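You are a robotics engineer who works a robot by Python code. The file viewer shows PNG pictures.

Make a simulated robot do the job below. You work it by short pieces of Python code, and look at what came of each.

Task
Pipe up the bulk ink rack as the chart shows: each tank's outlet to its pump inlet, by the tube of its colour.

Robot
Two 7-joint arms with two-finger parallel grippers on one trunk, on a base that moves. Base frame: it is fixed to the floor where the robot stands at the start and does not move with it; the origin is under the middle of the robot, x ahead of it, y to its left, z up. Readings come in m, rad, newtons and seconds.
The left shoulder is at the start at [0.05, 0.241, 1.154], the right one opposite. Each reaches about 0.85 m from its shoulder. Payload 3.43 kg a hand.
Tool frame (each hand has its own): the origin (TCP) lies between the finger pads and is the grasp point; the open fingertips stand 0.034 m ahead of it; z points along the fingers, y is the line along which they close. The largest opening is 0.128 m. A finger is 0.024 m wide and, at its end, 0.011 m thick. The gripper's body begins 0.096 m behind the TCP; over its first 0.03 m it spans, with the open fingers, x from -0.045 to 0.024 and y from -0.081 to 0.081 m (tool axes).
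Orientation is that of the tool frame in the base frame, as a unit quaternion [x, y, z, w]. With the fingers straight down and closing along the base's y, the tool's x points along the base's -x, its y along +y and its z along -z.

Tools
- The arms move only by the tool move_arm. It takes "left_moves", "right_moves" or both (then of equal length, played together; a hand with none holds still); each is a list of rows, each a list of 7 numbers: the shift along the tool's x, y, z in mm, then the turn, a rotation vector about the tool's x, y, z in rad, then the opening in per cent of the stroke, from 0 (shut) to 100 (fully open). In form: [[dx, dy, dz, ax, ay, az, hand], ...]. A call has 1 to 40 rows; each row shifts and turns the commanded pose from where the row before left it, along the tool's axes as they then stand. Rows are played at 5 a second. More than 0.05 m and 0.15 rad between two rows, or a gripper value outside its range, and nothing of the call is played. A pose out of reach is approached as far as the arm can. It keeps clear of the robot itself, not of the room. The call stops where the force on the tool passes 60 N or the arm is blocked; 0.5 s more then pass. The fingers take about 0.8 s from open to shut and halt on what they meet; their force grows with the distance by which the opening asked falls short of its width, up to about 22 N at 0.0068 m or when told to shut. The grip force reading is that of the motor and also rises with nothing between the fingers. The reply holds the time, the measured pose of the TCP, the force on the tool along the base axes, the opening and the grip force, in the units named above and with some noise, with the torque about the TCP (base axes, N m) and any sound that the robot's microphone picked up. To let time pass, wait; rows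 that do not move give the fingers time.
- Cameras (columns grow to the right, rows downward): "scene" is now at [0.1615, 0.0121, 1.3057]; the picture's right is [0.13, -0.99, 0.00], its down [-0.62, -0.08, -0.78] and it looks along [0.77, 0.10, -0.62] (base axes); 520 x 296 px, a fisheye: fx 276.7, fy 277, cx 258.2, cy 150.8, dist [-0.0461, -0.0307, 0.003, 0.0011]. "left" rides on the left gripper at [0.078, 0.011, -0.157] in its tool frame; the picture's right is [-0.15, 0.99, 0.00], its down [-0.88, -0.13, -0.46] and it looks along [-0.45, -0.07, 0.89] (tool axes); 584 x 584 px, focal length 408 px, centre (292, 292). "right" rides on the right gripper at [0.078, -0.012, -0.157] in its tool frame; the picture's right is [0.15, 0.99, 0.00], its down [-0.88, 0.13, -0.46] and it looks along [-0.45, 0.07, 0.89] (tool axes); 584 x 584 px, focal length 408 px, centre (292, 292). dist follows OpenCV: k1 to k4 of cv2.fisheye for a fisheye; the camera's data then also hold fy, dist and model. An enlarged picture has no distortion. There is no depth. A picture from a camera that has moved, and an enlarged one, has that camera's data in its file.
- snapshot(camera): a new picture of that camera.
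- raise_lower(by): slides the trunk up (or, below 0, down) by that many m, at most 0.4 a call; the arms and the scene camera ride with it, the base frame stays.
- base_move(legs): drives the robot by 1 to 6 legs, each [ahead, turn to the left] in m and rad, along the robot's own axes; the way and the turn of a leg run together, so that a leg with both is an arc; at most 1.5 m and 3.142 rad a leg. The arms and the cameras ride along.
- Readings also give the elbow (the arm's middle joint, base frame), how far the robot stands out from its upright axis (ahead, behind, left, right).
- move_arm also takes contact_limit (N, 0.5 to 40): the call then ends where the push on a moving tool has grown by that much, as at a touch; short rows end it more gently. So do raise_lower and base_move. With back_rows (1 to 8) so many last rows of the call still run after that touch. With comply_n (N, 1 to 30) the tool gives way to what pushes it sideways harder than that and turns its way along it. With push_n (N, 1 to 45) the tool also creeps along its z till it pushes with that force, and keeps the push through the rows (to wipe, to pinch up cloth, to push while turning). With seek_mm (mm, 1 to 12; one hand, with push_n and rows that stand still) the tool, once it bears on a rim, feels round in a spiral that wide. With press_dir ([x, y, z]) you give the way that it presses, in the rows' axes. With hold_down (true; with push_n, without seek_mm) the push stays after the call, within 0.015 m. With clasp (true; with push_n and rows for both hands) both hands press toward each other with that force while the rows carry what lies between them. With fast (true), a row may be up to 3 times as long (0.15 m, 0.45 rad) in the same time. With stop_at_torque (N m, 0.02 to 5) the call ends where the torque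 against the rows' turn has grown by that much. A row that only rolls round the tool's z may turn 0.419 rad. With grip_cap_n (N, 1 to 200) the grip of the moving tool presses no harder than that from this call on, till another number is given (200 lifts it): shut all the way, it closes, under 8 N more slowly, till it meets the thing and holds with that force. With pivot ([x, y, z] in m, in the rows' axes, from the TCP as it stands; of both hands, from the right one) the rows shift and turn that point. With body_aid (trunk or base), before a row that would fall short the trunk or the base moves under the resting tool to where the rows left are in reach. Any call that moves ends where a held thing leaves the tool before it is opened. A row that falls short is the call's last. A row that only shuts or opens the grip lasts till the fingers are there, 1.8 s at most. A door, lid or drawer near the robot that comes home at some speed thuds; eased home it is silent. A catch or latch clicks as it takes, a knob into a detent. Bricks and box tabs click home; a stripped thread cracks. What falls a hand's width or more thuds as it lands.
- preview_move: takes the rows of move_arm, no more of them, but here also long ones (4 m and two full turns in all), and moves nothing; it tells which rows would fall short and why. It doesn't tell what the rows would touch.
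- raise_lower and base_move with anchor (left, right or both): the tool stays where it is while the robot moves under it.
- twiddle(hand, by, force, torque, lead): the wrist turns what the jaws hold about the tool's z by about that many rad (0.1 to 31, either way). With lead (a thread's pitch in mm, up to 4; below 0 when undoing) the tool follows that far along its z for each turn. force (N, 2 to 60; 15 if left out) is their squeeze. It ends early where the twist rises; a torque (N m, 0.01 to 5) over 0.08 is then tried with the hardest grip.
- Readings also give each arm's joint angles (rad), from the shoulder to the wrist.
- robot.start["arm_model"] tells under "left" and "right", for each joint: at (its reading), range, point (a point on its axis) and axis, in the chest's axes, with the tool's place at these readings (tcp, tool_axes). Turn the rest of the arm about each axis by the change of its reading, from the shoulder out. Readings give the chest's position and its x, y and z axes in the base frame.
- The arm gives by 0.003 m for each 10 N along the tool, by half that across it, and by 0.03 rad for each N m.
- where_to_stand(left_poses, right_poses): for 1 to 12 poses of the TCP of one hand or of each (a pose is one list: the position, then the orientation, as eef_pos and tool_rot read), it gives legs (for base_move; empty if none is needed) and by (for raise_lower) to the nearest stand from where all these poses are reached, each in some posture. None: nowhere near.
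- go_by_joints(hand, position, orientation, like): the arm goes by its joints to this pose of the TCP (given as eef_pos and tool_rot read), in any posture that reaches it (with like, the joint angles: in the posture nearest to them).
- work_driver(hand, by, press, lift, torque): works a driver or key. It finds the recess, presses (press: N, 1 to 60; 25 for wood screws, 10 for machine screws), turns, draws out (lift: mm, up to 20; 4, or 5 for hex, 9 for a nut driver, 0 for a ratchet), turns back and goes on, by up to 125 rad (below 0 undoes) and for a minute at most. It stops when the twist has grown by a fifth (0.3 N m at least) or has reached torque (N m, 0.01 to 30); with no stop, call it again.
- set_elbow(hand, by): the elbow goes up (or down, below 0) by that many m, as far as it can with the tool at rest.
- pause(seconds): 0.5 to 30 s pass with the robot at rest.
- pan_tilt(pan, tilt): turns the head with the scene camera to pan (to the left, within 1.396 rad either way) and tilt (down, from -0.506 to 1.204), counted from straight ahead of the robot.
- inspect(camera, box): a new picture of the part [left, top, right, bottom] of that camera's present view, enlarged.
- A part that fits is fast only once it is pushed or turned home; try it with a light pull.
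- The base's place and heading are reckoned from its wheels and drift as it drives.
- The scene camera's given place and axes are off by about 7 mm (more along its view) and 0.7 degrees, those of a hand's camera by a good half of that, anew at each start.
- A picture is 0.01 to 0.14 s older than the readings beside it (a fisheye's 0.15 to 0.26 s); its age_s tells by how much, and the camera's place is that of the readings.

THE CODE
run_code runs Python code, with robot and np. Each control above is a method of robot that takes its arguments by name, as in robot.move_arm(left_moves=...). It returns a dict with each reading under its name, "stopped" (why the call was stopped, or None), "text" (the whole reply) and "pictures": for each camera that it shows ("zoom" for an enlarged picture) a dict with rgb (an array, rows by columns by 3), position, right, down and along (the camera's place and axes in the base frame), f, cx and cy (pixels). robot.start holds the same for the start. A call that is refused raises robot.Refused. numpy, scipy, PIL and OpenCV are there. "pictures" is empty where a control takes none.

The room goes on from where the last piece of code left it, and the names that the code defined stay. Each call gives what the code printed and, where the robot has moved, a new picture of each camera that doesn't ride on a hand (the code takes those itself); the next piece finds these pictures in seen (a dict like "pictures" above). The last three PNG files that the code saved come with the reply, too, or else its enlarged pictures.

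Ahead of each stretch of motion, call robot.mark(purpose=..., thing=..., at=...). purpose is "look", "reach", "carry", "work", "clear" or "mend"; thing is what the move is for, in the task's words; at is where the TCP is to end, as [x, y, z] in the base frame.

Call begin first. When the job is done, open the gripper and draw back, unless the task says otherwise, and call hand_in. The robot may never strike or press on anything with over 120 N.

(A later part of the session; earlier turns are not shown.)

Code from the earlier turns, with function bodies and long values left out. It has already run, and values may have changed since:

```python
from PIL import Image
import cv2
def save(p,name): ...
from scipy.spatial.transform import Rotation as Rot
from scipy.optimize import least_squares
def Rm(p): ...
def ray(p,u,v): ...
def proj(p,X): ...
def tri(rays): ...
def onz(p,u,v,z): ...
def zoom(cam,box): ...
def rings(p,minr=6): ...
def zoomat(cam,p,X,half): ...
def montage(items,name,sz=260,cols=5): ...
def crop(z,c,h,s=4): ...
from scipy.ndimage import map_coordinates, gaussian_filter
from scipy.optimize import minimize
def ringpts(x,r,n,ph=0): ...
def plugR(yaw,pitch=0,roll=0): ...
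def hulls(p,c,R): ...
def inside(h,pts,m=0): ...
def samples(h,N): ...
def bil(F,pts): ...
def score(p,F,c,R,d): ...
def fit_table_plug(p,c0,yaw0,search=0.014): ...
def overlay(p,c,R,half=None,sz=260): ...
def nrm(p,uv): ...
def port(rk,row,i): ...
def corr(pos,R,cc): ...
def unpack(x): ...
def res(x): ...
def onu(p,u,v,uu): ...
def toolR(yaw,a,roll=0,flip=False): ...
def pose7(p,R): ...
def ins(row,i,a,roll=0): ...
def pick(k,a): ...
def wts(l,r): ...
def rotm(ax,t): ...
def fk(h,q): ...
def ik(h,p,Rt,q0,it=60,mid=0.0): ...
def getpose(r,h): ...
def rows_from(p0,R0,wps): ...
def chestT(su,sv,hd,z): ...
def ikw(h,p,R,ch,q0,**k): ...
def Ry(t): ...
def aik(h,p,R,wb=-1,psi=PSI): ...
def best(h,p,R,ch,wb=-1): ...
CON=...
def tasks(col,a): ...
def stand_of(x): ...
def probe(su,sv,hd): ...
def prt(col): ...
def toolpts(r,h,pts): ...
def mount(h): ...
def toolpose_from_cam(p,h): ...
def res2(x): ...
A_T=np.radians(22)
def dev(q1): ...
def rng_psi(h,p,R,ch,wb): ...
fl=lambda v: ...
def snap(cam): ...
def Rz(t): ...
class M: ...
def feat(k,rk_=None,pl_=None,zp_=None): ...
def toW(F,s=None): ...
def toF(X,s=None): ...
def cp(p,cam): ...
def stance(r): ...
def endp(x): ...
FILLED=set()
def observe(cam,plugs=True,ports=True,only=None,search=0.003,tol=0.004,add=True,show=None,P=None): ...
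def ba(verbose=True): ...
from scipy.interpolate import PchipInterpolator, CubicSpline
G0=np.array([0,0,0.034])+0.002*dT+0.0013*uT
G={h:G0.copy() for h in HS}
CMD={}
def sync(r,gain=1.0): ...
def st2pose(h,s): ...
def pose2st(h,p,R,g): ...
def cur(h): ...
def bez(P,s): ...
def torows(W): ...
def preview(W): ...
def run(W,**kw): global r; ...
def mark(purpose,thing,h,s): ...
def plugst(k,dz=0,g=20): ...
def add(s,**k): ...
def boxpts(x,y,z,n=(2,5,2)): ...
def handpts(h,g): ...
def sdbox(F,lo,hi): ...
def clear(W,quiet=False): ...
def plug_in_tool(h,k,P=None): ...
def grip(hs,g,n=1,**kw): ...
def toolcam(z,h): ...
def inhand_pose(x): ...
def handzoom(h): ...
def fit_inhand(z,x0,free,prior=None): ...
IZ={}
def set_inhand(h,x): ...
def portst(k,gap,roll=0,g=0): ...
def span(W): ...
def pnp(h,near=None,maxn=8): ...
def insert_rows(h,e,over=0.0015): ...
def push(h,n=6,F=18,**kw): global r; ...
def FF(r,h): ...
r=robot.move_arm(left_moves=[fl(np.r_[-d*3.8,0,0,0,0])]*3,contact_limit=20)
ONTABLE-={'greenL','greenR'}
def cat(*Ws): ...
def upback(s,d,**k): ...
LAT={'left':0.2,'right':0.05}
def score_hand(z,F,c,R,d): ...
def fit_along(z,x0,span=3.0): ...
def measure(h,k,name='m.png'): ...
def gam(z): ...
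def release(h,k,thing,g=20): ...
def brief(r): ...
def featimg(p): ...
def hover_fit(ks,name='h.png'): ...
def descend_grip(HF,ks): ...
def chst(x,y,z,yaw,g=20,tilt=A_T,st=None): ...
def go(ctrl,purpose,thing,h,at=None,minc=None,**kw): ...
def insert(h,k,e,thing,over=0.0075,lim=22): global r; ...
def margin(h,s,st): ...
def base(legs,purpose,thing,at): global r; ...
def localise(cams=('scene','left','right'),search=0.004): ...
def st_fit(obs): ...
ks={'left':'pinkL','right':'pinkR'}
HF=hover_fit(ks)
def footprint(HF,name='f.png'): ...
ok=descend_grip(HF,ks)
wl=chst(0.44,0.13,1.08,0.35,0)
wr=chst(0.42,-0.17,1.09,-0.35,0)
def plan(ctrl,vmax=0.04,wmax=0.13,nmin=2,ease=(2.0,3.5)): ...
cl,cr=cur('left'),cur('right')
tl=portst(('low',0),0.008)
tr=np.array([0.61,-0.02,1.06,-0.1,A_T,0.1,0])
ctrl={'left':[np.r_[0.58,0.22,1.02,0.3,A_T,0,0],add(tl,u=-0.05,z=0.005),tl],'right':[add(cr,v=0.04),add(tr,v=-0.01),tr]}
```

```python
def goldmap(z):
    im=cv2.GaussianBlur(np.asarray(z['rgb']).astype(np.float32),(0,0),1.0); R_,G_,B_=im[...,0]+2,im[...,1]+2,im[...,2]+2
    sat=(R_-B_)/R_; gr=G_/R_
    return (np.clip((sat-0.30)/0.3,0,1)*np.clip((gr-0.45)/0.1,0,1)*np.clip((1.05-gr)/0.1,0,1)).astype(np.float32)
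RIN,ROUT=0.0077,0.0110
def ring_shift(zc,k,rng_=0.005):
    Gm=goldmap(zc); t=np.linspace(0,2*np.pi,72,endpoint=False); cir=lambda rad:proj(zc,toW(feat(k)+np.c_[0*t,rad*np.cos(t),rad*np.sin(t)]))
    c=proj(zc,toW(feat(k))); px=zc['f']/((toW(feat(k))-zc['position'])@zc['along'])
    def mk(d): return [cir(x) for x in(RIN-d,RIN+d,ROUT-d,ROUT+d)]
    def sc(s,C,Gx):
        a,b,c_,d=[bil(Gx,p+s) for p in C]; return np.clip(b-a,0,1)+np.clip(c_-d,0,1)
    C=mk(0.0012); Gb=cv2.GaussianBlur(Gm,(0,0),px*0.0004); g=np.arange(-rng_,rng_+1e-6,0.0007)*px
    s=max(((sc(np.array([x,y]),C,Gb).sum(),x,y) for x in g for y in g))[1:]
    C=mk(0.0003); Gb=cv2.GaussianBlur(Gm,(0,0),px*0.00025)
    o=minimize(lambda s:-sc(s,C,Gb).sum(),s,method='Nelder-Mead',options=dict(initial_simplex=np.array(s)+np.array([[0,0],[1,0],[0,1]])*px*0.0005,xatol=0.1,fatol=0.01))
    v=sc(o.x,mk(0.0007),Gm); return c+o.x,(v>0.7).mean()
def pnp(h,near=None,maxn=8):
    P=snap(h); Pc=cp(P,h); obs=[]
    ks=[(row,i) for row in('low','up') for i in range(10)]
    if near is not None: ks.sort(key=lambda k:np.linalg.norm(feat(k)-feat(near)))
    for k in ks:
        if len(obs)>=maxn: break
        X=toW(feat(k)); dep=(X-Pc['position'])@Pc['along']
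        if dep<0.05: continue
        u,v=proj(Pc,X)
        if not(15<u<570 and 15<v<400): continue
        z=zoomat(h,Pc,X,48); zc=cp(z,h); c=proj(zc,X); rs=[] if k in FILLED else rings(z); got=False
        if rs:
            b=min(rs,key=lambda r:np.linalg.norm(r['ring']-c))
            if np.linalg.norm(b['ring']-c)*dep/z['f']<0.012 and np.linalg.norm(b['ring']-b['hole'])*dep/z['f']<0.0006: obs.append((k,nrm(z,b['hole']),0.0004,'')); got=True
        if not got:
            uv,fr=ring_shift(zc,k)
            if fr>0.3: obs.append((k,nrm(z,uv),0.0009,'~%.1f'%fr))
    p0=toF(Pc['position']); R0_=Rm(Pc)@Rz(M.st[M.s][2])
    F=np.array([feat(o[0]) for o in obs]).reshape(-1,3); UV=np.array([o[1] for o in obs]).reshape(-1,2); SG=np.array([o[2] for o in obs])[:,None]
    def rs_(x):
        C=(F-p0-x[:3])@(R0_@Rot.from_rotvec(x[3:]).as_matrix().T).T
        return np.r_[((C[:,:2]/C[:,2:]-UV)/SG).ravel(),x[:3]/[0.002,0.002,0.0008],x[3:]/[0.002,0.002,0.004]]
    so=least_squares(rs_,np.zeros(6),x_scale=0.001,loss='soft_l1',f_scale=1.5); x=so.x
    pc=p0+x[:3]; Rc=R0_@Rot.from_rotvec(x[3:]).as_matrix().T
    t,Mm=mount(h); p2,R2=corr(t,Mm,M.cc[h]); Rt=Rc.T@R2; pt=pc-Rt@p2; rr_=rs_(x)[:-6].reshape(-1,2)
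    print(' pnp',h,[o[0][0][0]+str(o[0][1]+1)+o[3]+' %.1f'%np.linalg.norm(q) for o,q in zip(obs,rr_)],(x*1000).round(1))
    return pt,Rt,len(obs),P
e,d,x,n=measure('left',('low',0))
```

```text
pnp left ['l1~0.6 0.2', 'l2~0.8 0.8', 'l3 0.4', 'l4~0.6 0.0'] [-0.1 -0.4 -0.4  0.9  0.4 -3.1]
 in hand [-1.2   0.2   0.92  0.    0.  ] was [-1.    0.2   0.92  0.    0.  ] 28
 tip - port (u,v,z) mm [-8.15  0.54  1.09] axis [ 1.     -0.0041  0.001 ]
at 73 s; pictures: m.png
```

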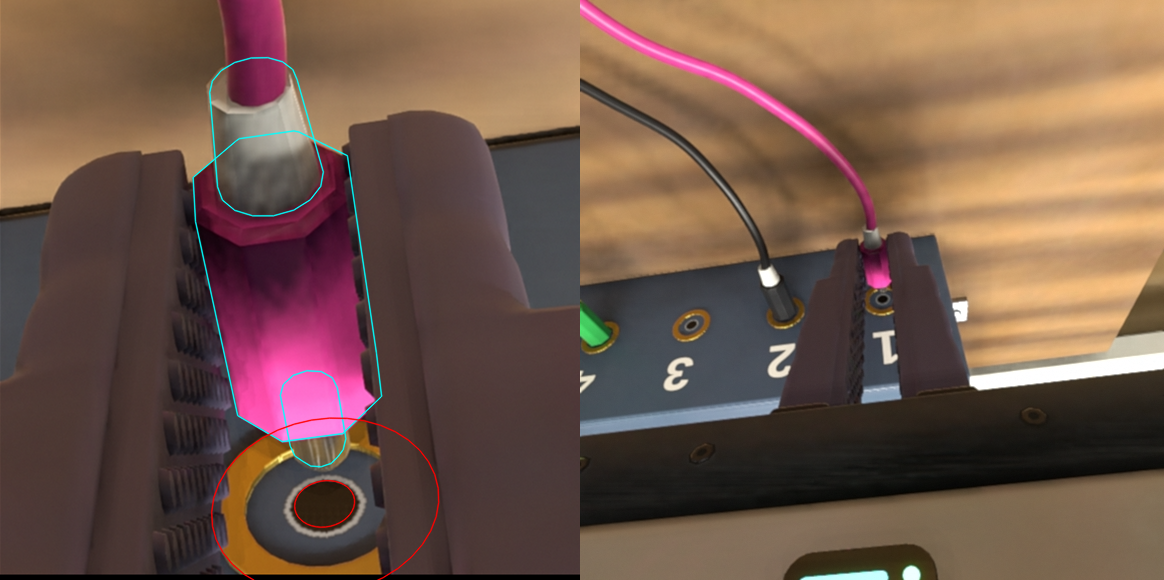

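```python
ok=insert('left',('low',0),e,'pink tube into pump inlet 1')
def seatpic(h,name):
    z=handzoom(h); Image.fromarray(np.hstack([np.asarray(gam(z)['rgb']),np.asarray(snap(h)['rgb']).astype(np.uint8)])).save(name)
seatpic('left','s.png')
for s_ in([0.11,-0.15,-0.15],[0.09,-0.15,-0.2],[0.07,-0.153,-0.15],[0.07,-0.15,-0.25],[0.05,-0.155,-0.15]):
    s2=np.array([s_[0],s_[1],1.153,s_[2]]); print(s_,margin('left',plugst('blueL'),s2),'|',margin('right',plugst('blueR'),s2),'| lifted',margin('left',plugst('blueL',0.1),s2),'|',margin('right',plugst('blueR',0.1),s2))
for s_ in([0.172,-0.12,0.3],[0.172,-0.10,0.3],[0.172,-0.11,0.35],[0.172,-0.08,0.25]):
    s2=np.array([s_[0],s_[1],1.153,s_[2]]); print(s_,margin('left',portst(('up',0),-0.017),s2),'|',margin('right',portst(('low',2),-0.017),s2))
```

```text
t 74.8 stopped: None
  left [ 0.7407  0.2358  0.9299 -0.0013  0.3677  0.0013] F [-14.7  -0.9   3.2] open 0.0126 grip 21.9 q [ 1.7   0.35 -1.72  1.08 -1.53  1.18 -2.83]
  right [ 0.6084 -0.0214  1.0607 -0.1     0.3871  0.1004] F [-0.5  0.4 -0.4] open 0.0129 grip 22.4 q [ 2.19  0.37 -1.71  1.89 -1.39  1.56 -1.13]
  >> heard: snap
 lag mm [ 7.  -1.  -0.4] snap
[0.11, -0.15, -0.15] D 0.280 m 0.19 psi 1.7 | D 0.282 m 0.20 psi 1.7 | lifted D 0.291 m 0.23 psi 2.0 | D 0.294 m 0.24 psi 2.0
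[0.09, -0.15, -0.2] D 0.283 m 0.20 psi 1.7 | D 0.314 m 0.32 psi 1.9 | lifted D 0.294 m 0.25 psi 2.0 | D 0.325 m 0.36 psi 2.1
[0.07, -0.153, -0.15] D 0.309 m 0.30 psi 1.8 | D 0.322 m 0.35 psi 1.9 | lifted D 0.319 m 0.34 psi 2.1 | D 0.333 m 0.39 psi 2.1
[0.07, -0.15, -0.25] D 0.287 m 0.22 psi 1.7 | D 0.346 m 0.44 psi 2.0 | lifted D 0.298 m 0.26 psi 2.0 | D 0.356 m 0.46 psi 2.2
[0.05, -0.155, -0.15] D 0.324 m 0.36 psi 1.9 | D 0.342 m 0.43 psi 2.0 | lifted D 0.334 m 0.40 psi 2.2 | D 0.352 m 0.41 psi 2.2
[0.172, -0.12, 0.3] D 0.573 m 0.10 psi 1.5 | D 0.579 m 0.17 psi 1.6
[0.172, -0.1, 0.3] D 0.569 m 0.15 psi 1.6 | D 0.563 m 0.26 psi 1.6
[0.172, -0.11, 0.35] D 0.583 m 0.07 psi 1.5 | D 0.560 m 0.31 psi 1.6
[0.172, -0.08, 0.25] D 0.554 m 0.25 psi 1.6 | D 0.559 m 0.26 psi 1.6
at 75 s; pictures: scene, s.png
```

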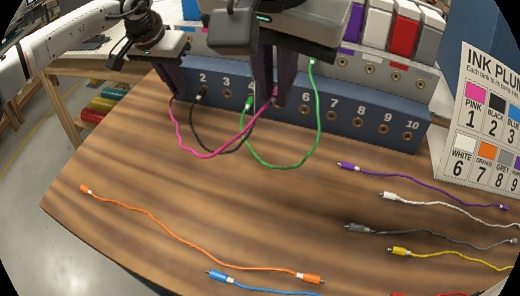

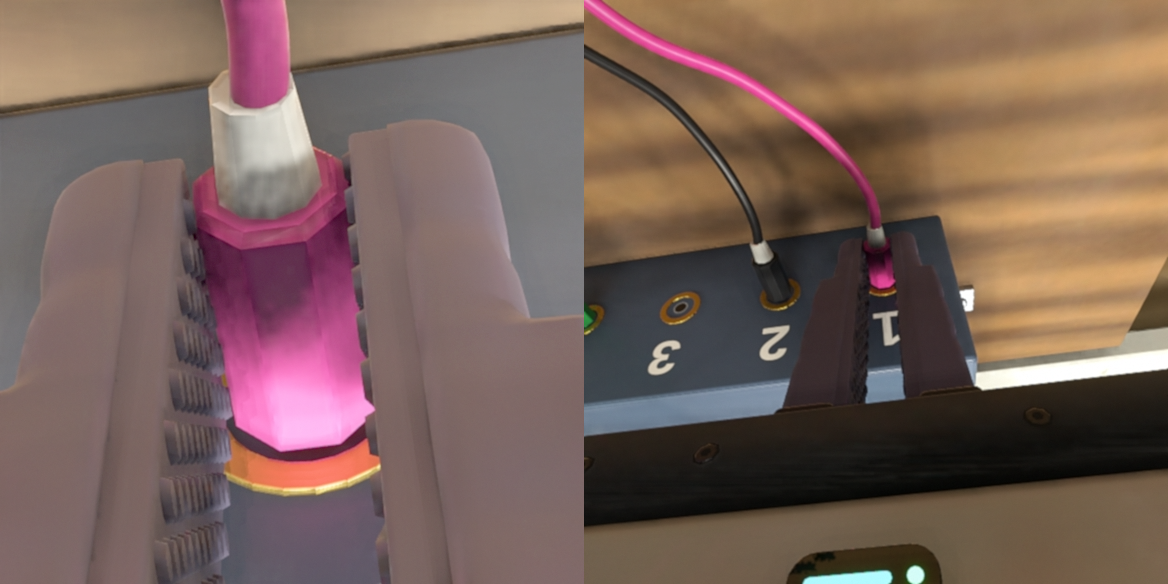

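```python
release('left',('low',0),'pink tube')
cl,cr=cur('left'),cur('right'); tr=portst(('up',1),0.008,0.42); wl=chst(0.38,0.33,1.08,0.7)
ctrl={'left':[upback(cl,0.10),add(wl,u=0.10,v=0.04,yaw=-0.6),wl,wl],'right':[cr,add(cr,v=0.08),add(tr,u=-0.13,v=0.05,z=0.03,roll=-0.1),add(tr,u=-0.05,v=0.005),tr]}
go(ctrl,'carry','pink tube','right',portst(('up',1),-0.009,0.42))
e,d,x,n=measure('right',('up',1))
```

```text
t 75.6 stopped: None
  left [ 0.7394  0.2353  0.9312 -0.0018  0.3836 -0.0021] F [ 0.1  0.1 -0.7] open 0.0254 grip 0.2 q [ 1.7   0.38 -1.72  1.13 -1.54  1.16 -2.79]
  right [ 0.6098 -0.0207  1.0609 -0.1024  0.3849  0.0989] F [ 1.  -0.5 -0.4] open 0.0129 grip 22.2 q [ 2.19  0.37 -1.71  1.89 -1.39  1.56 -1.13]
preview: 15 rows; every row is in reach
clear mm {'left': {'table': 51, 'low': 7, 'up': 57, 'tank': 84, 'chart': 1000, 'plugs': 6}, 'right': {'table': 140, 'low': 36, 'up': 24, 'tank': 51, 'chart': 1000, 'plugs': 73}, 'hands': 42}
t 79.1 stopped: None
  left [0.3827 0.3189 1.08   1.1248 0.3828 0.0037] F [ 0.6 -0.6  0. ] open 0.0254 grip 0.1 q [ 2.31  1.15 -1.72  2.22 -1.4   1.88 -1.43]
  right [0.7727 0.181  1.0317 0.0051 0.3838 0.4157] F [ 0.7  0.2 -0.3] open 0.0129 grip 22.3 q [ 1.86  0.04 -1.72  0.99 -1.57  1.15 -1.64]
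 pnp right ['u2~0.5 0.4', 'u3 0.3', 'u1 0.3', 'l2~0.8 1.8', 'u4~0.8 0.5', 'l3 0.2', 'l1~0.6 5.4', 'l4~0.7 0.5'] [ 0.6 -0.3  0.  -1.8  0.7  0.3]
 in hand [ 2.9  -0.2  -0.54  0.    0.  ] was [ 2.9  -0.2  -0.54  0.    0.  ] 30
 tip - port (u,v,z) mm [-8.61  0.95  0.6 ] axis [ 1.0001  0.0042 -0.0019]
at 79 s; pictures: scene, m.png
```

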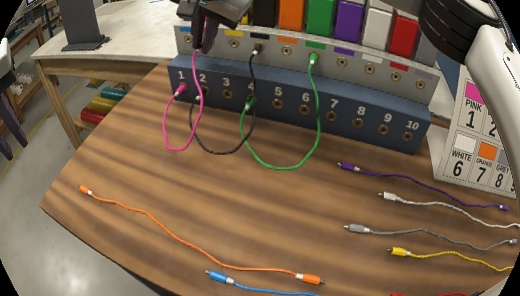

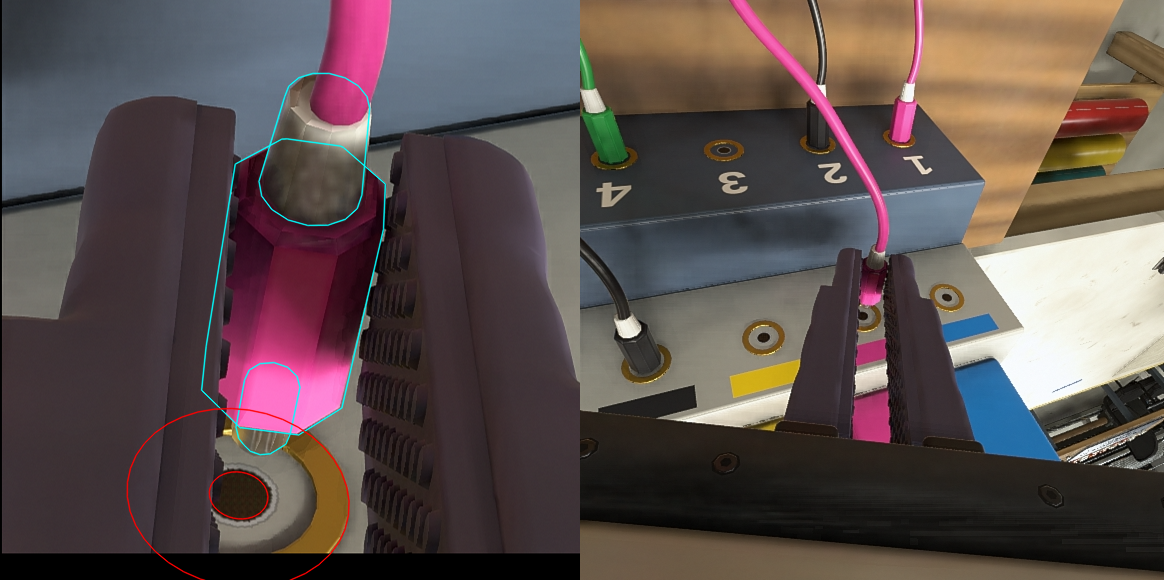

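```python
LAT['right']=-0.4
ok=insert('right',('up',1),e-[0,0.0002,0],'pink tube into the pink tank outlet'); seatpic('right','s.png')
```

```text
t 80.8 stopped: None
  left [0.3812 0.3172 1.08   1.1248 0.3828 0.0037] F [ 0.8  0.2 -0.4] open 0.0254 grip 0.1 q [ 2.31  1.15 -1.72  2.22 -1.4   1.88 -1.43]
  right [0.7911 0.1808 1.0285 0.     0.3654 0.4112] F [-9.5 -2.8 -0.7] open 0.013 grip 21.9 q [ 1.83  0.   -1.7   0.86 -1.54  1.16 -1.75]
  >> heard: snap
 lag mm [ 6.7 -1.8  1.5] snap
at 81 s; pictures: scene, s.png
```

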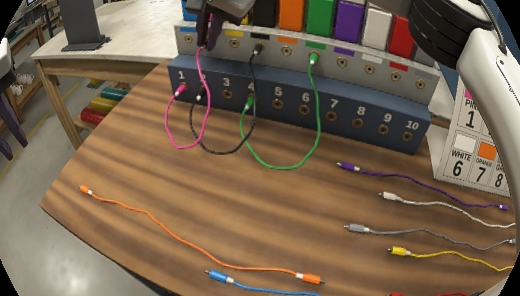

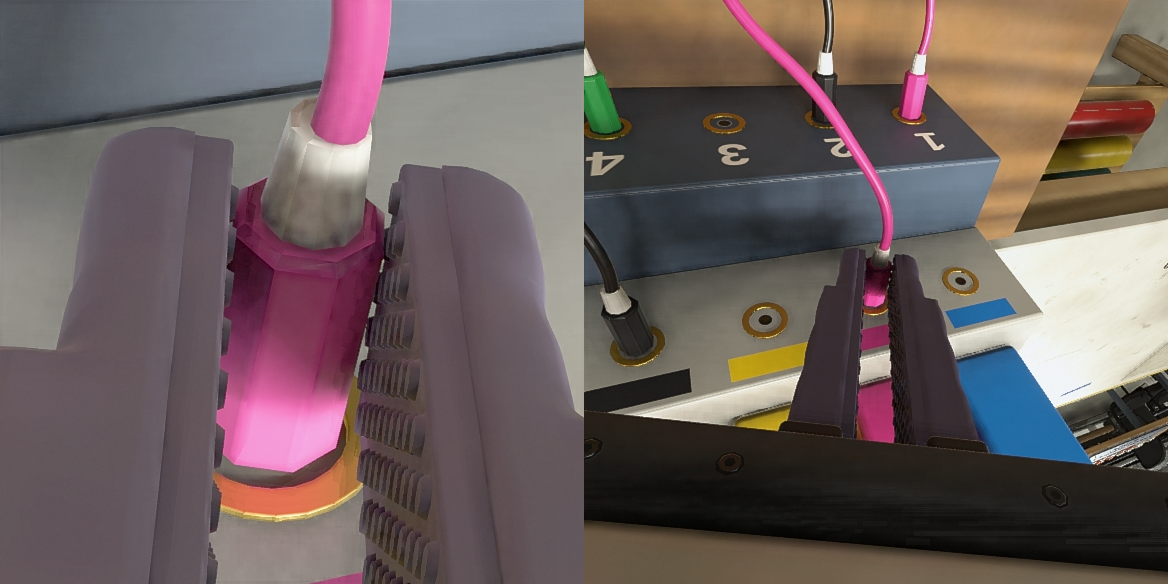

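```python
def release(h,k,thing,g=20):
    F=FF(r,h); s=cur(h); lag=(toF(CMD[h][0])-toF(r[h+'_eef_pos']))[0]
    s1=add(s,u=-float(np.clip(0.5*(-F[0]*0.0006)+0.5*lag,0,0.012)))
    mark('clear',thing,h,upback(s1,0.06))
    W={h:[(*st2pose(h,s1),0),(*st2pose(h,s1),g)]}; run(W); FILLED.add(k); G[h]=G0.copy()
release('right',('up',1),'pink tube')
cl,cr=cur('left'),cur('right'); wr=chst(0.39,-0.24,1.06,-1.2); wl=chst(0.31,0.20,1.04,1.6)
go({'left':[cl,cl,wl,wl],'right':[upback(cr,0.09,roll=-0.1),add(wr,u=0.04,v=0.2,z=0.06,yaw=0.6),wr]},'reach','blue tube','right')
base([[0,-0.45],[-0.088,-0.17]],'reach','blue tube',toW(feat('blueR'))+[0,0,0.03])
M.st[M.s]=M.st[2].copy()
```

```text
t 81.8 stopped: None
  left [0.3819 0.3188 1.0795 1.1245 0.3816 0.0022] F [-0.4  0.5  0. ] open 0.0254 grip 0.1 q [ 2.31  1.15 -1.72  2.22 -1.4   1.88 -1.43]
  right [0.7922 0.1802 1.0278 0.0027 0.3795 0.4185] F [-0.   0.3 -0.2] open 0.0257 grip 0.0 q [ 1.84  0.02 -1.71  0.9  -1.56  1.14 -1.72]
preview: 14 rows; every row is in reach
clear mm {'left': {'table': 153, 'low': 322, 'up': 333, 'tank': 338, 'chart': 1000, 'plugs': 312}, 'right': {'table': 142, 'low': 38, 'up': 9, 'tank': 36, 'chart': 1000, 'plugs': 3}, 'hands': 72}
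t 85.0 stopped: None
  left [ 0.3717  0.1697  1.0378  2.0194  0.3825 -0.0018] F [ 0.1  0.2 -0.3] open 0.0254 grip 0.1 q [ 2.38  0.54 -1.92  2.14 -0.98  1.7  -0.14]
  right [ 0.6255 -0.2001  1.0584 -0.7775  0.378   0.0026] F [ 0.1 -0.  -0.8] open 0.0257 grip 0.1 q [ 2.34  0.69 -1.92  2.05 -1.23  1.76 -0.73]
t 87.8 stopped: None
  left [ 0.425   0.0115  1.0375  1.4155  0.3814 -0.002 ] F [ 0.4 -0.3  0.9] open 0.0254 grip 0.0 q [ 2.38  0.54 -1.92  2.14 -0.98  1.7  -0.14]
  right [ 0.4243 -0.4382  1.0593 -1.3817  0.3784  0.0031] F [ 0.5 -0.4  0.1] open 0.0257 grip 0.2 q [ 2.34  0.68 -1.91  2.04 -1.23  1.76 -0.73]
stance [ 0.0852 -0.1292  1.1541 -0.1835]
at 88 s; pictures: scene
```

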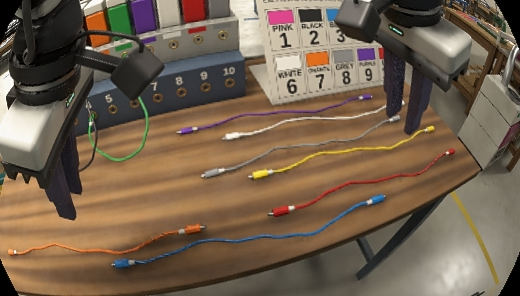

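```python
localise(search=0.008)
st=stance(r); print(margin('left',plugst('blueL'),st),margin('right',plugst('blueR'),st))
save(snap('left'),'a.png'); save(snap('right'),'b.png')
```

```text
('low', 5) [-4.7  1.8]; ('low', 6) [-4.3  1.8]; ('low', 7) [-4.5  1.3]; ('low', 8) [-4.4  1.1]; ('low', 9) [-4.4  0.8]; ('low', 10) [-4.4  0.7]; ('up', 8) [-4.8  1. ]; ('up', 9) [-4.8  0.9]; ('up', 10) [-4.8  0.7]; orangeL [-3.7  0.3] -0.078 67 X; orangeR [-0.7  2.4] 0.007 68 ; blueL [-1.4  1.6] 0.005 82 ; blueR [1.5 2.6] 0.003 70 ; purpleL [-1.2  3.7] 0.007 65 ; purpleR [1.7 4.6] 0.007 53 ; whiteL [-0.5  3.5] 0.005 43 ; whiteR [2.4 4.3] 0.05 14 X; greyL [-0.6  2.9] 0.005 46 ; greyR [2.3 3.9] 0.007 32 ; yellowL [0.  2.9] 0.004 46 ; yellowR [3.  3.4] 0.03 37 ; redL [0.2 2.4] 0.009 68 ; redR [3.1 3.3] 0.004 59 ; 
st [0.0028 0.0008 0.1959]
('low', 3) [-3. -2.]; orangeL [2.2 5.7] -0.164 3 X; blueL [ 0.8 -2.6] -0.0 82 ; 
blueR [-0.6 -0.4] 0.002 79 ; purpleR [-1.3 -0.7] 0.0 64 ; whiteR [-1.6 -0.2] 0.002 31 ; greyR [-1.3 -0.6] -0.003 25 X; yellowR [-1.6 -0. ] 0.022 45 ; redR [-3.   2.8] -0.011 3 X; 
cc mm/mrad [[ 6.3  7.7  8.3  6.8  4.  -2.2]
 [-1.6  1.3 -0.1  5.2 -0.6  1.3]
 [-0.4 -7.5 -1.8  0.1 -2.1  2.6]] rk [ 0.7536 -0.0168  0.9304  0.056   0.05    1.0304] zp 0.8874 fg [0.0118 0.065  0.0338] st [0.0032 0.0007 0.1941] rms 0.28 view noise [0.31 0.34 0.34 0.69 0.54 0.73] []
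stance [ 0.0861 -0.1287  1.1541 -0.1967]
D 0.302 m 0.27 psi 1.8 D 0.314 m 0.32 psi 1.9
at 88 s; pictures: a.png, b.png
```

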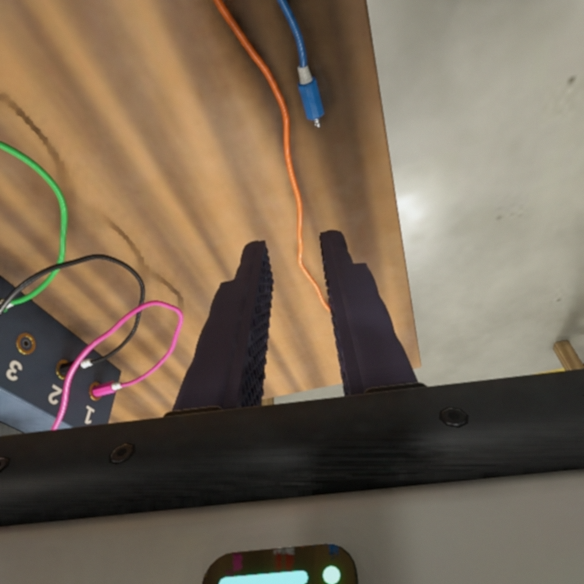

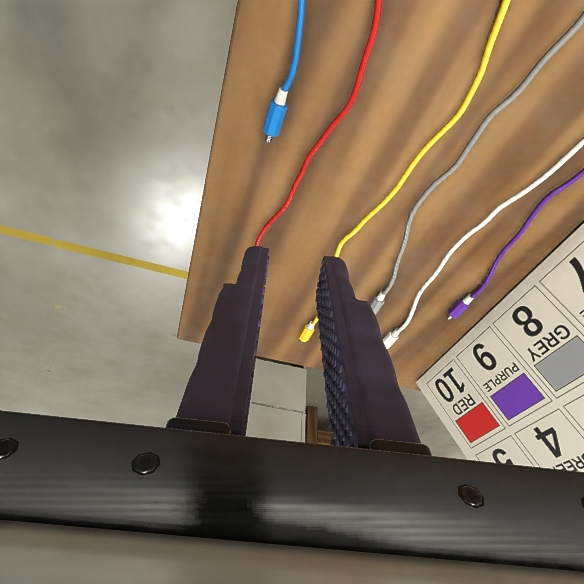

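```python
cl,cr=cur('left'),cur('right'); hl,hr=plugst('blueL',0.04,16),plugst('blueR',0.04,18)
go({'left':[add(hl,z=0.05),hl],'right':[add(hr,z=0.06),hr]},'reach','blue tube','right',plugst('blueR'))
ks={'left':'blueL','right':'blueR'}; HF=hover_fit(ks); footprint(HF)
```

```text
preview: 7 rows; every row is in reach
clear mm {'left': {'table': 41, 'low': 274, 'up': 317, 'tank': 327, 'chart': 1000, 'plugs': 274}, 'right': {'table': 41, 'low': 286, 'up': 325, 'tank': 348, 'chart': 266, 'plugs': 410}, 'hands': 88}
t 89.7 stopped: None
  left [ 0.4044 -0.0027  0.9289  1.5642  0.3844 -0.0004] F [ 0.4  0.3 -0.2] open 0.0205 grip 0.0 q [ 2.19  0.42 -2.08  2.24 -1.14  1.45  0.18]
  right [ 0.3985 -0.448   0.9271 -1.5774  0.3844 -0.0004] F [-0.   0.8 -0.3] open 0.0228 grip 0.0 q [ 2.12  0.68 -2.09  2.19 -1.46  1.57 -0.38]
left blueL plug-model mm [-1.5 -2.3  0. ] 0.002 score 72 cam-cmd [-1.7 -2.1  1.5  0.2 -0.2  2. ]
right blueR plug-model mm [ 0.2 -0.1  0. ] 0.004 score 71 cam-cmd [-1.3  0.5  1.2  4.6  0.8  1.6]
at 90 s; pictures: scene, h.png, f.png
```

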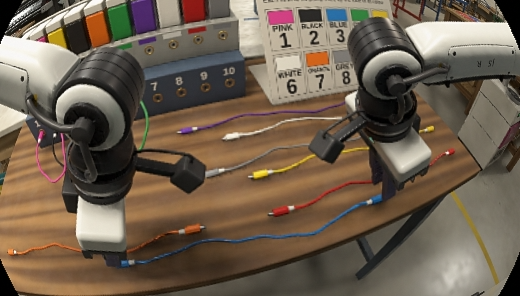

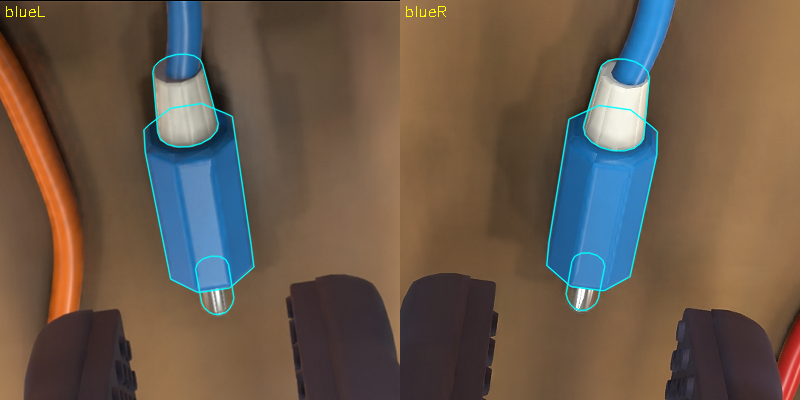

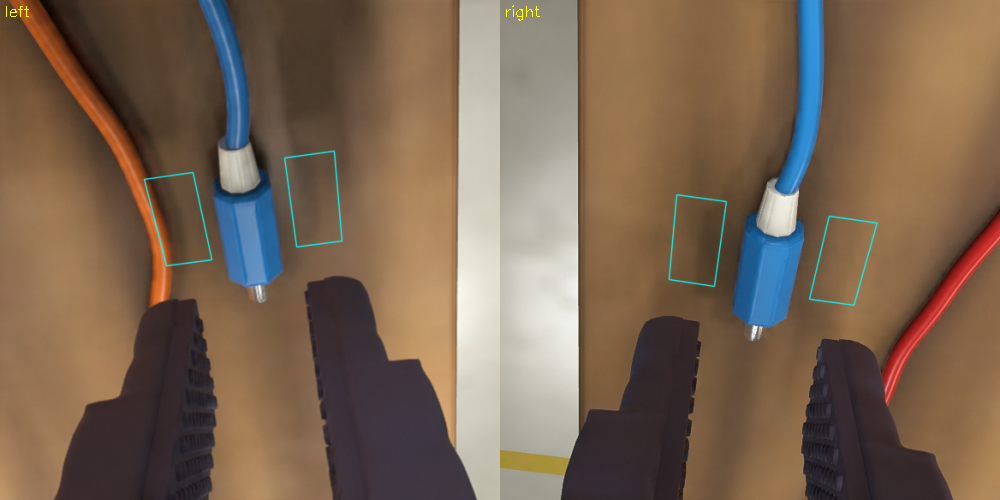

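```python
c,y,sc=HF['left']; HF['left']=(c-[0.001,0,0],y,sc)
def descend_grip(HF,ks):
    ctrl={}
    for h,(c,y,sc) in HF.items():
        s=cur(h); t=s.copy(); t[:2]+=c[:2]-sc[:2]; t[2]=M.zp-0.5*(sc[2]-s[2]); t[3]+=np.clip(y-sc[3],-0.3,0.3); t[4]=A_T; t[5]=0
        t[:2]-=0.0005*np.array([np.cos(y),np.sin(y)]); ctrl[h]=[t]
    run(plan(ctrl,vmax=0.02,ease=(1.5,2.0))); ze={h:pose2st(h,*getpose(r,h),0)[2] for h in HF}
    grip(list(HF),0); ims=[]
    for h in HF:
        P=snap(h); zc=pose2st(h,*toolpose_from_cam(P,h),0)[2]; z2=pose2st(h,*getpose(r,h),0)[2]
        dz=(M.zp-(0.35*zc+0.15*ze[h]+0.15*z2+0.35*cur(h)[2]))*1000+0.3
        z=handzoom(h); IZ[h]=z; x,s=fit_along(z,[0.5,LAT[h],dz,0,0],4); print(h,'in hand',x.round(2),round(s),'z',round(zc,4),round(ze[h],4),round(z2,4)); set_inhand(h,x)
        ims.append((h,overlay(gam(z),*inhand_pose(x),half=240,sz=400))); ONTABLE.discard(ks[h])
    montage(ims,'g.png',400,2)
    return all(0.012<r[h+'_opening']<0.0142 for h in HF)
ok=descend_grip(HF,ks); assert ok
cl,cr=cur('left'),cur('right'); wl=chst(0.42,0.23,1.08,0.2,0); wr=chst(0.42,-0.07,1.08,-0.35,0)
ctrl={'left':[add(cl,z=0.16),add((cl+wl)/2,z=0.11),wl],'right':[add(cr,z=0.16),add((cr+wr)/2,z=0.11),wr]}
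span(plan(ctrl)); go(ctrl,'carry','blue tube','right')
```

```text
t 90.8 stopped: None
  left [ 0.4036 -0.0038  0.8884  1.5636  0.3869 -0.0034] F [0.  0.  4.4] open 0.0205 grip 0.0 q [ 2.1   0.38 -2.14  2.24 -1.26  1.38  0.23]
  right [ 0.4001 -0.4502  0.8869 -1.5872  0.3843  0.0015] F [0.8 0.3 0.3] open 0.0228 grip 0.0 q [ 2.02  0.66 -2.14  2.18 -1.56  1.51 -0.33]
t 91.6 stopped: None
  left [ 0.4031 -0.0047  0.8882  1.5637  0.3842 -0.0032] F [-0.5 -0.5  0.7] open 0.0124 grip 22.2 q [ 2.1   0.38 -2.14  2.24 -1.26  1.38  0.24]
  right [ 0.4001 -0.4501  0.8867 -1.5857  0.3846  0.0012] F [-0.6  0.4 -0.4] open 0.0127 grip 21.7 q [ 2.02  0.66 -2.14  2.18 -1.56  1.51 -0.33]
left in hand [ 0.7   0.2  -0.27  0.    0.  ] 38 z 0.8881 0.8884 0.8882
right in hand [-1.5  -0.4   0.48  0.    0.  ] 36 z 0.888 0.8869 0.8867
tube span 0.399 0.399 0.288
preview: 17 rows; every row is in reach
clear mm {'left': {'table': 10, 'low': 226, 'up': 255, 'tank': 281, 'chart': 1000, 'plugs': 225}, 'right': {'table': 10, 'low': 274, 'up': 306, 'tank': 312, 'chart': 256, 'plugs': 343}, 'hands': 61}
t 95.4 stopped: None
  left [0.5417 0.0128 1.0811 0.0024 0.3805 0.003 ] F [-0.  -0.6 -0.8] open 0.0124 grip 22.0 q [ 2.28  0.95 -1.71  2.15 -1.36  1.64 -1.76]
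  right [ 0.4833 -0.2794  1.081  -0.5441  0.384   0.0005] F [-0.2  0.6  0.6] open 0.0127 grip 22.1 q [ 2.24  0.36 -1.67  1.91 -1.31  1.62 -1.3 ]
at 95 s; pictures: scene, g.png
```

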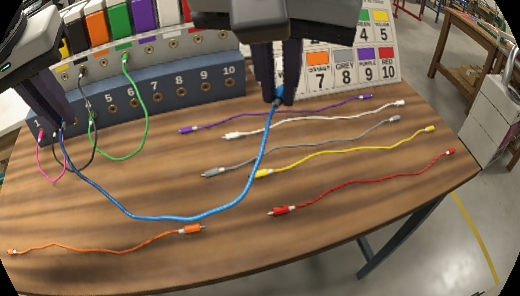

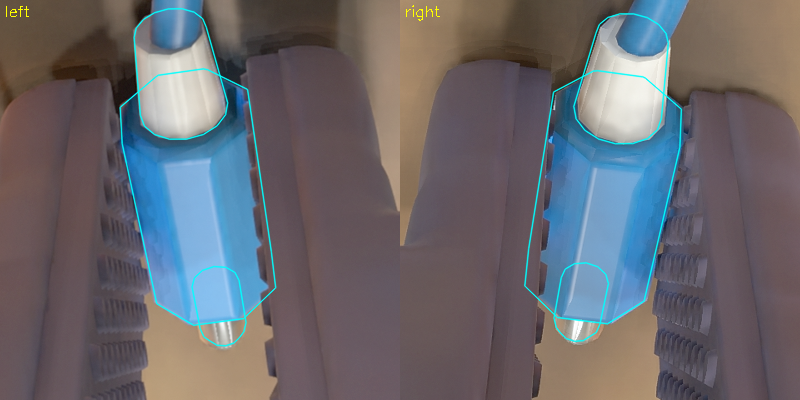

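```python
st=stance(r)
base([[0,0.30-st[3]],[(0.172-st[0])/np.cos(0.30),0]],'carry','blue tube',st2pose('right',portst(('low',2),-0.009))[0])
M.st[M.s]=M.st[3].copy()+[-0.001,-0.001,0.005]
localise(search=0.006)
PS,PLf,PRt=snap('scene'),snap('left'),snap('right'); save(PLf,'a.png'); save(PRt,'b.png')
ZS=zoom('scene',[130,30,330,200]); save(ZS,'c.png')
```

```text
t 98.2 stopped: None
  left [0.5109 0.2391 1.0798 0.4942 0.3833 0.0016] F [-0.4 -0.1 -0.5] open 0.0124 grip 22.2 q [ 2.27  0.95 -1.71  2.15 -1.37  1.64 -1.76]
  right [ 0.5952 -0.0474  1.0803 -0.0555  0.3853 -0.0005] F [1.2 0.3 0. ] open 0.0127 grip 21.9 q [ 2.24  0.36 -1.67  1.91 -1.31  1.62 -1.3 ]
stance [ 0.1739 -0.1022  1.1531  0.2924]
('low', 3) [-0.4 -0.8]; ('low', 5) [-0.1 -0.8]; ('low', 6) [ 0.  -0.6]; ('low', 7) [ 0.2 -0.9]; ('low', 8) [ 0.3 -0.9]; ('low', 9) [ 0.4 -0.9]; ('low', 10) [ 0.5 -0.9]; ('up', 1) [-0.7 -1.1]; ('up', 3) [-0.3 -1.1]; ('up', 7) [ 0.2 -1.1]; ('up', 8) [ 0.4 -1.1]; ('up', 9) [ 0.5 -1.1]; ('up', 10) [ 0.6 -1. ]; orangeL [-0.1  0.5] -0.026 39 ; orangeR [ 0.2 -0.5] -0.001 60 ; purpleL [ 0.9 -0.2] 0.002 65 ; purpleR [ 1.5 -0.9] 0.003 74 ; whiteL [ 0.9 -0.3] -0.004 49 ; greyL [ 0.6 -0.3] -0.004 46 ; greyR [ 1.3 -0.9] 0.008 43 ; yellowL [ 0.7 -0.5] -0.006 59 ; 
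st [0.0051 0.0012 0.1867]
('up', 3) [-0.6 -0.8]; orangeL [-0.3 -0.3] -0.026 60 ; 
('low', 3) [-0.6 -0.9]; ('low', 7) [-1.1 -1.2]; ('low', 8) [-1.3 -1.2]; ('low', 9) [-1.5 -1.3]; ('low', 10) [-1.6 -1.4]; ('up', 1) [-0.7 -0.6]; ('up', 3) [-0.8 -0.7]; ('up', 8) [-1.4 -0.9]; ('up', 9) [-1.6 -1. ]; ('up', 10) [-1.8 -1. ]; purpleL [-1.3 -1.1] -0.002 72 ; whiteL [-1.5 -1. ] -0.002 53 ; greyL [-1.5 -0.9] -0.002 53 ; 
cc mm/mrad [[ 6.3  7.7  8.5  6.6  4.2 -2. ]
 [-1.6  1.3 -0.2  5.1 -0.8  1.3]
 [-0.4 -7.5 -1.7  0.  -2.   2.6]] rk [ 0.7536 -0.0168  0.9304  0.056   0.05    1.0304] zp 0.8874 fg [0.0118 0.065  0.0338] st [0.0042 0.0013 0.1856] rms 0.28 view noise [0.3  0.33 0.34 0.71 0.55 0.72] []
stance [ 0.1736 -0.1011  1.1531  0.3009]
at 98 s; pictures: scene, a.png, b.png, c.png
```

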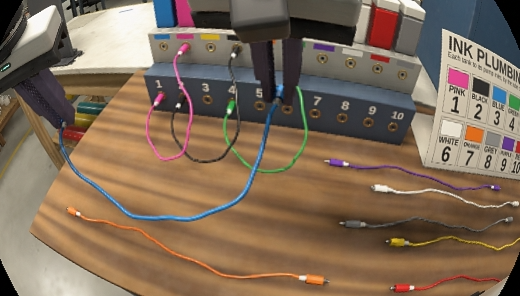

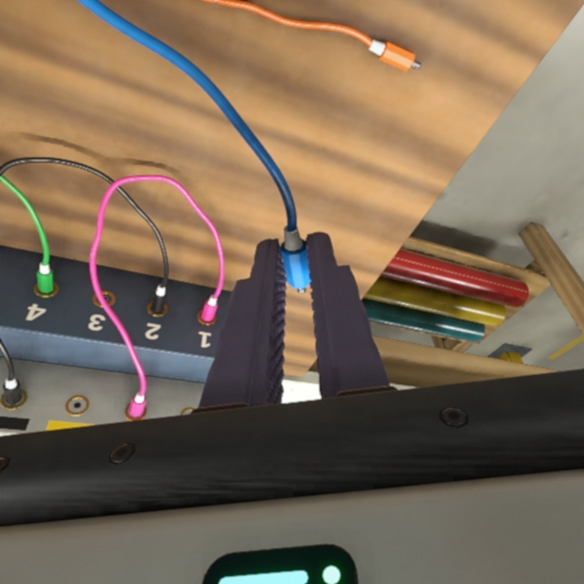

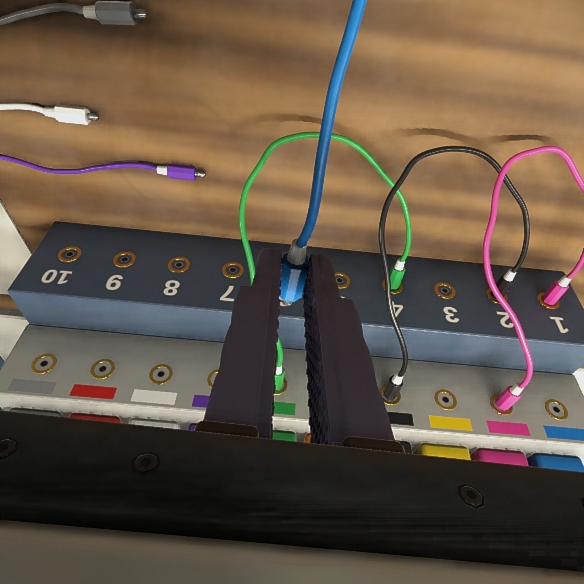

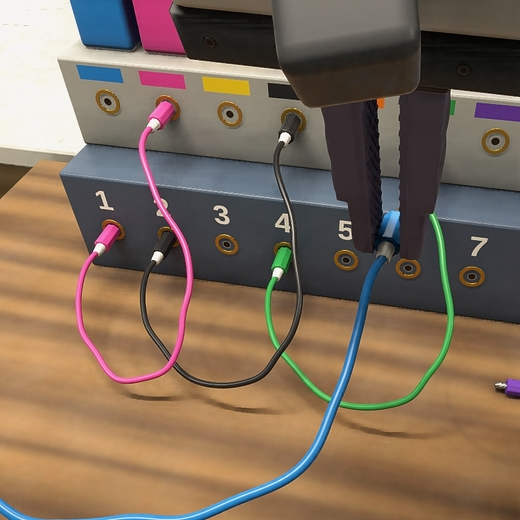

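```python
from scipy.ndimage import distance_transform_edt
def cmask(p,col):
    hsv=cv2.cvtColor(cv2.GaussianBlur(np.asarray(p['rgb']).astype(np.uint8),(0,0),0.7),cv2.COLOR_RGB2HSV).astype(int); H,S,Vv=hsv[...,0],hsv[...,1],hsv[...,2]
    m={'pink':(H>155)&(H<172)&(S>90)&(Vv>70),'green':(H>45)&(H<80)&(S>80)&(Vv>40),'black':(S<75)&(Vv<62),'blue':(H>98)&(H<112)&(S>150)&(Vv>80),
       'yellow':(H>21)&(H<34)&(S>140)&(Vv>110),'orange':(H>6)&(H<16)&(S>175)&(Vv>140),'purple':(H>125)&(H<146)&(S>100)&(Vv>50),
       'white':(S<50)&(Vv>165),'red':((H<5)|(H>173))&(S>150)&(Vv>70),'grey':(S<40)&(Vv>70)&(Vv<165)}[col]
    return m
TUBE={}
def fit_tube(col,views,init=None,L=0.41):
    a=feat(('up',CON[col][0]))-[0.036,0,0]; b=feat(('low',CON[col][1]))-[0.036,0,0]; n=11
    if init is None:
        sg=np.sign(b[1]-a[1]); ts=np.linspace(0,1,n)
        init=np.array([bez([a,a+[-0.14,-0.01,0.0],np.r_[0.56,a[1]-0.02,0.90],np.r_[0.56,b[1],0.88],b+[-0.10,0,0],b],t) for t in ts])
    DT=[cv2.GaussianBlur((distance_transform_edt(~m)-0.7*distance_transform_edt(m)).astype(np.float32)+1.5,(0,0),0.8) for m in (cmask(p,col) for p in views)]
    ts=np.linspace(0,1,n); ss=np.linspace(0,1,70); Lg=L
    def curve(x): return CubicSpline(ts,np.vstack([a,x.reshape(-1,3),b]),bc_type=((1,[-Lg,0,0]),(1,[Lg,0,0])))
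    def rs_(x,cap):
        cs=curve(x); X=cs(ss); out=[]
        for p,D in zip(views,DT):
            uv=proj(p,toW(X)); d=np.maximum(map_coordinates(D,[uv[:,1],uv[:,0]],order=1,mode='nearest'),0); mm=1000*((toW(X)-p['position'])@p['along'])/p['f']
            ins_=(uv[:,0]>0)&(uv[:,1]>0)&(uv[:,0]<D.shape[1])&(uv[:,1]<D.shape[0]); d=d*mm*ins_; out.append(d/np.sqrt(1+(d/cap)**2)/1.5)
        sp=np.linalg.norm(cs(ss,1),axis=1); out+=[(sp-Lg)/Lg*8,(cs(ss,2)/Lg**2).ravel()*0.012]
        return np.concatenate(out)
    x=init[1:-1].ravel().copy()
    for cap in(40,12,4): x=least_squares(rs_,x,args=(cap,),x_scale=0.003,diff_step=3e-4,max_nfev=40).x
    TUBE[col]=curve(x)(np.linspace(0,1,60)); return np.vstack([a,x.reshape(-1,3),b])
def showtubes(views,name='t.png',cols=None):
    ims=[]
    for p in views:
        im=np.asarray(p['rgb']).astype(np.uint8).copy()
        for col,X in TUBE.items():
            if cols and col not in cols: continue
            for q in proj(p,toW(X[::2])): cv2.circle(im,tuple(int(t) for t in np.round(q)),1,(0,255,255),-1)
        ims.append(('',im))
    montage(ims,name,520,len(views))
views=[cp(ZS,'scene'),cp(PLf,'left'),cp(PRt,'right')]
for col in('pink','black','green'): print(col); print(fit_tube(col,views).round(3))
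showtubes(views)
```

```text
pink
[[0.768 0.179 1.03 ]
 [0.737 0.174 1.011]
 [0.736 0.18  0.97 ]
 [0.718 0.22  0.951]
 [0.685 0.234 0.927]
 [0.648 0.222 0.91 ]
 [0.622 0.192 0.896]
 [0.617 0.196 0.922]
 [0.647 0.221 0.912]
 [0.679 0.233 0.929]
 [0.718 0.235 0.93 ]]
black
[[0.768 0.067 1.03 ]
 [0.735 0.06  0.998]
 [0.699 0.068 0.971]
 [0.669 0.099 0.979]
 [0.64  0.12  1.002]
 [0.606 0.101 1.022]
 [0.629 0.105 1.038]
 [0.639 0.122 1.   ]
 [0.665 0.15  0.983]
 [0.691 0.167 0.957]
 [0.718 0.179 0.93 ]]
green
[[ 0.768 -0.045  1.03 ]
 [ 0.732 -0.056  1.01 ]
 [ 0.7   -0.074  0.986]
 [ 0.664 -0.085  0.968]
 [ 0.626 -0.08   0.953]
 [ 0.599 -0.055  0.935]
 [ 0.597 -0.014  0.928]
 [ 0.621  0.015  0.915]
 [ 0.648  0.044  0.914]
 [ 0.681  0.064  0.92 ]
 [ 0.718  0.067  0.93 ]]
at 98 s; pictures: t.png
```

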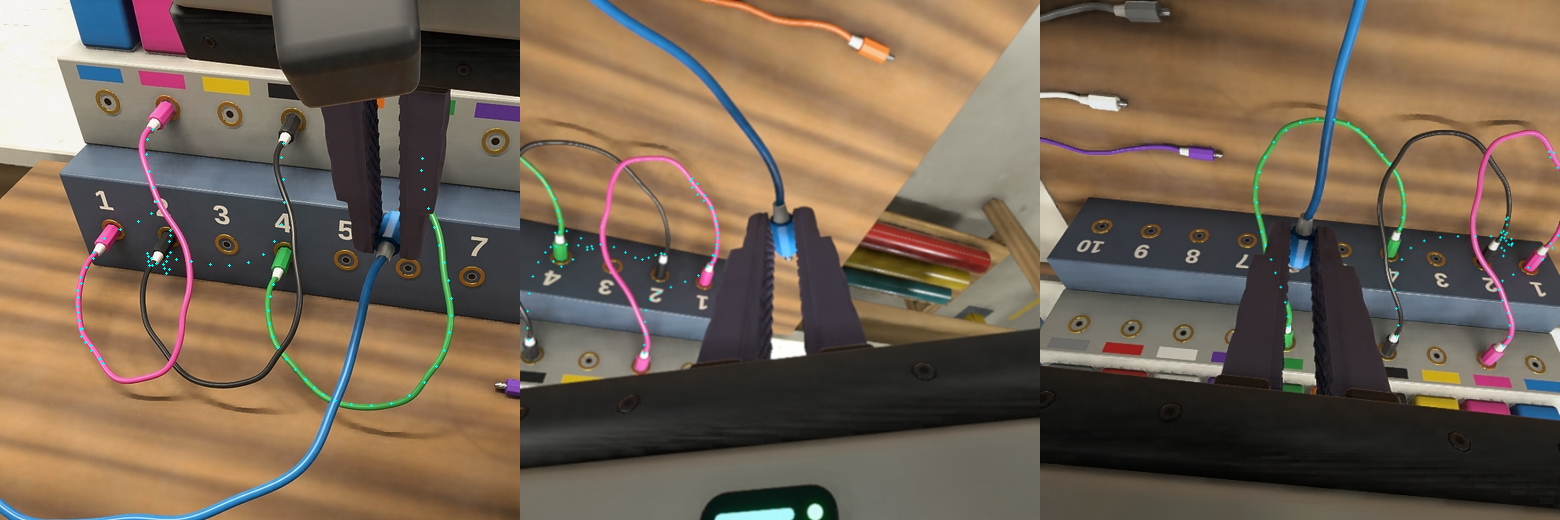

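```python
def polymask(p,pts):
    m=np.zeros(np.asarray(p['rgb']).shape[:2],np.uint8); pts=np.array(pts,float); d=np.r_[0,np.cumsum(np.linalg.norm(np.diff(pts,axis=0),axis=1))]
    q=CubicSpline(d,pts)(np.linspace(0,d[-1],200)); cv2.polylines(m,[np.round(q).astype(np.int32)],False,1,3); return m>0
_cm=cmask; MAN={}
def cmask(p,col): return polymask(p,MAN[(id(p),col)]) if (id(p),col) in MAN else _cm(p,col)
def shape_init(col,ref='green'):
    X=TUBE[ref][np.linspace(0,59,11).round().astype(int)].copy(); a=feat(('up',CON[col][0]))[1]; b=feat(('low',CON[col][1]))[1]
    w=np.array([0,0,0,.05,.15,.35,.6,.8,.93,1,1]); X[:,1]=a+(b-a)*w; return X
MAN[(id(views[0]),'black')]=[(283,146),(277,170),(290,220),(299,270),(296,320),(275,360),(245,382),(210,383),(175,365),(150,335),(143,300),(154,264)]
MAN[(id(views[1]),'black')]=[(9,380),(0,345),(-15,280),(-12,205),(0,172),(25,158),(70,161),(110,178),(145,210),(165,255),(164,286)]
MAN[(id(views[2]),'black')]=[(400,375),(405,355),(395,320),(385,280),(382,225),(397,185),(425,155),(460,148),(495,163),(520,205),(526,245),(514,272)]
for col in('pink','black'): print(col); print(fit_tube(col,views,shape_init(col)).round(3))
showtubes(views)
def tube_clear(W,h,cols=None):
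    out={}
    for col,X in TUBE.items():
        if cols and col not in cols: continue
        best_=(9,0,0)
        for j,(p,R,g) in enumerate(W[h]):
            T=(toW(X)-p)@R; o=max(0.064*g/100,0.0064); Ta=T.copy(); Ta[:,1]=np.abs(Ta[:,1])
            def sd(T,lo,hi): q=np.maximum(np.array(lo)-T,T-np.array(hi)); return np.linalg.norm(np.maximum(q,0),axis=1)+np.minimum(q.max(1),0)
            d=np.minimum.reduce([sd(Ta,(-.012,0,0),(.012,o+.011,.034)),sd(Ta,(-.012,0,-.04),(.012,o+.017,0)),sd(Ta,(-.012,0,-.096),(.012,o+.022,-.04)),sd(T,(-.045,-.081,-.15),(.024,.081,-.096)),sd(T,(.05,-.04,-.19),(.10,.04,-.14))])-0.0027
            if d.min()<best_[0]: best_=(d.min(),j,d.argmin())
        if best_[0]<0.03: out[col]='%d mm (row %d/%d at %s)'%(round(best_[0]*1000),best_[1]+1,len(W[h]),X[best_[2]].round(3))
    print('tubes',h,out)
tube_clear({'right':[(*st2pose('right',portst(('low',2),g_)),0) for g_ in(0.008,-0.009)]},'right')
```

```text
pink
[[0.768 0.179 1.03 ]
 [0.737 0.174 1.01 ]
 [0.735 0.182 0.969]
 [0.716 0.222 0.95 ]
 [0.682 0.233 0.926]
 [0.643 0.219 0.915]
 [0.616 0.189 0.908]
 [0.628 0.2   0.884]
 [0.647 0.22  0.912]
 [0.679 0.234 0.925]
 [0.718 0.235 0.93 ]]
black
[[0.768 0.067 1.03 ]
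 [0.73  0.06  1.017]
 [0.702 0.043 0.992]
 [0.671 0.032 0.967]
 [0.635 0.031 0.947]
 [0.605 0.052 0.928]
 [0.604 0.088 0.912]
 [0.622 0.124 0.903]
 [0.647 0.155 0.903]
 [0.679 0.176 0.918]
 [0.718 0.179 0.93 ]]
tubes right {'pink': '22 mm (row 2/2 at [0.736 0.174 1.003])'}
at 98 s; pictures: t.png
```

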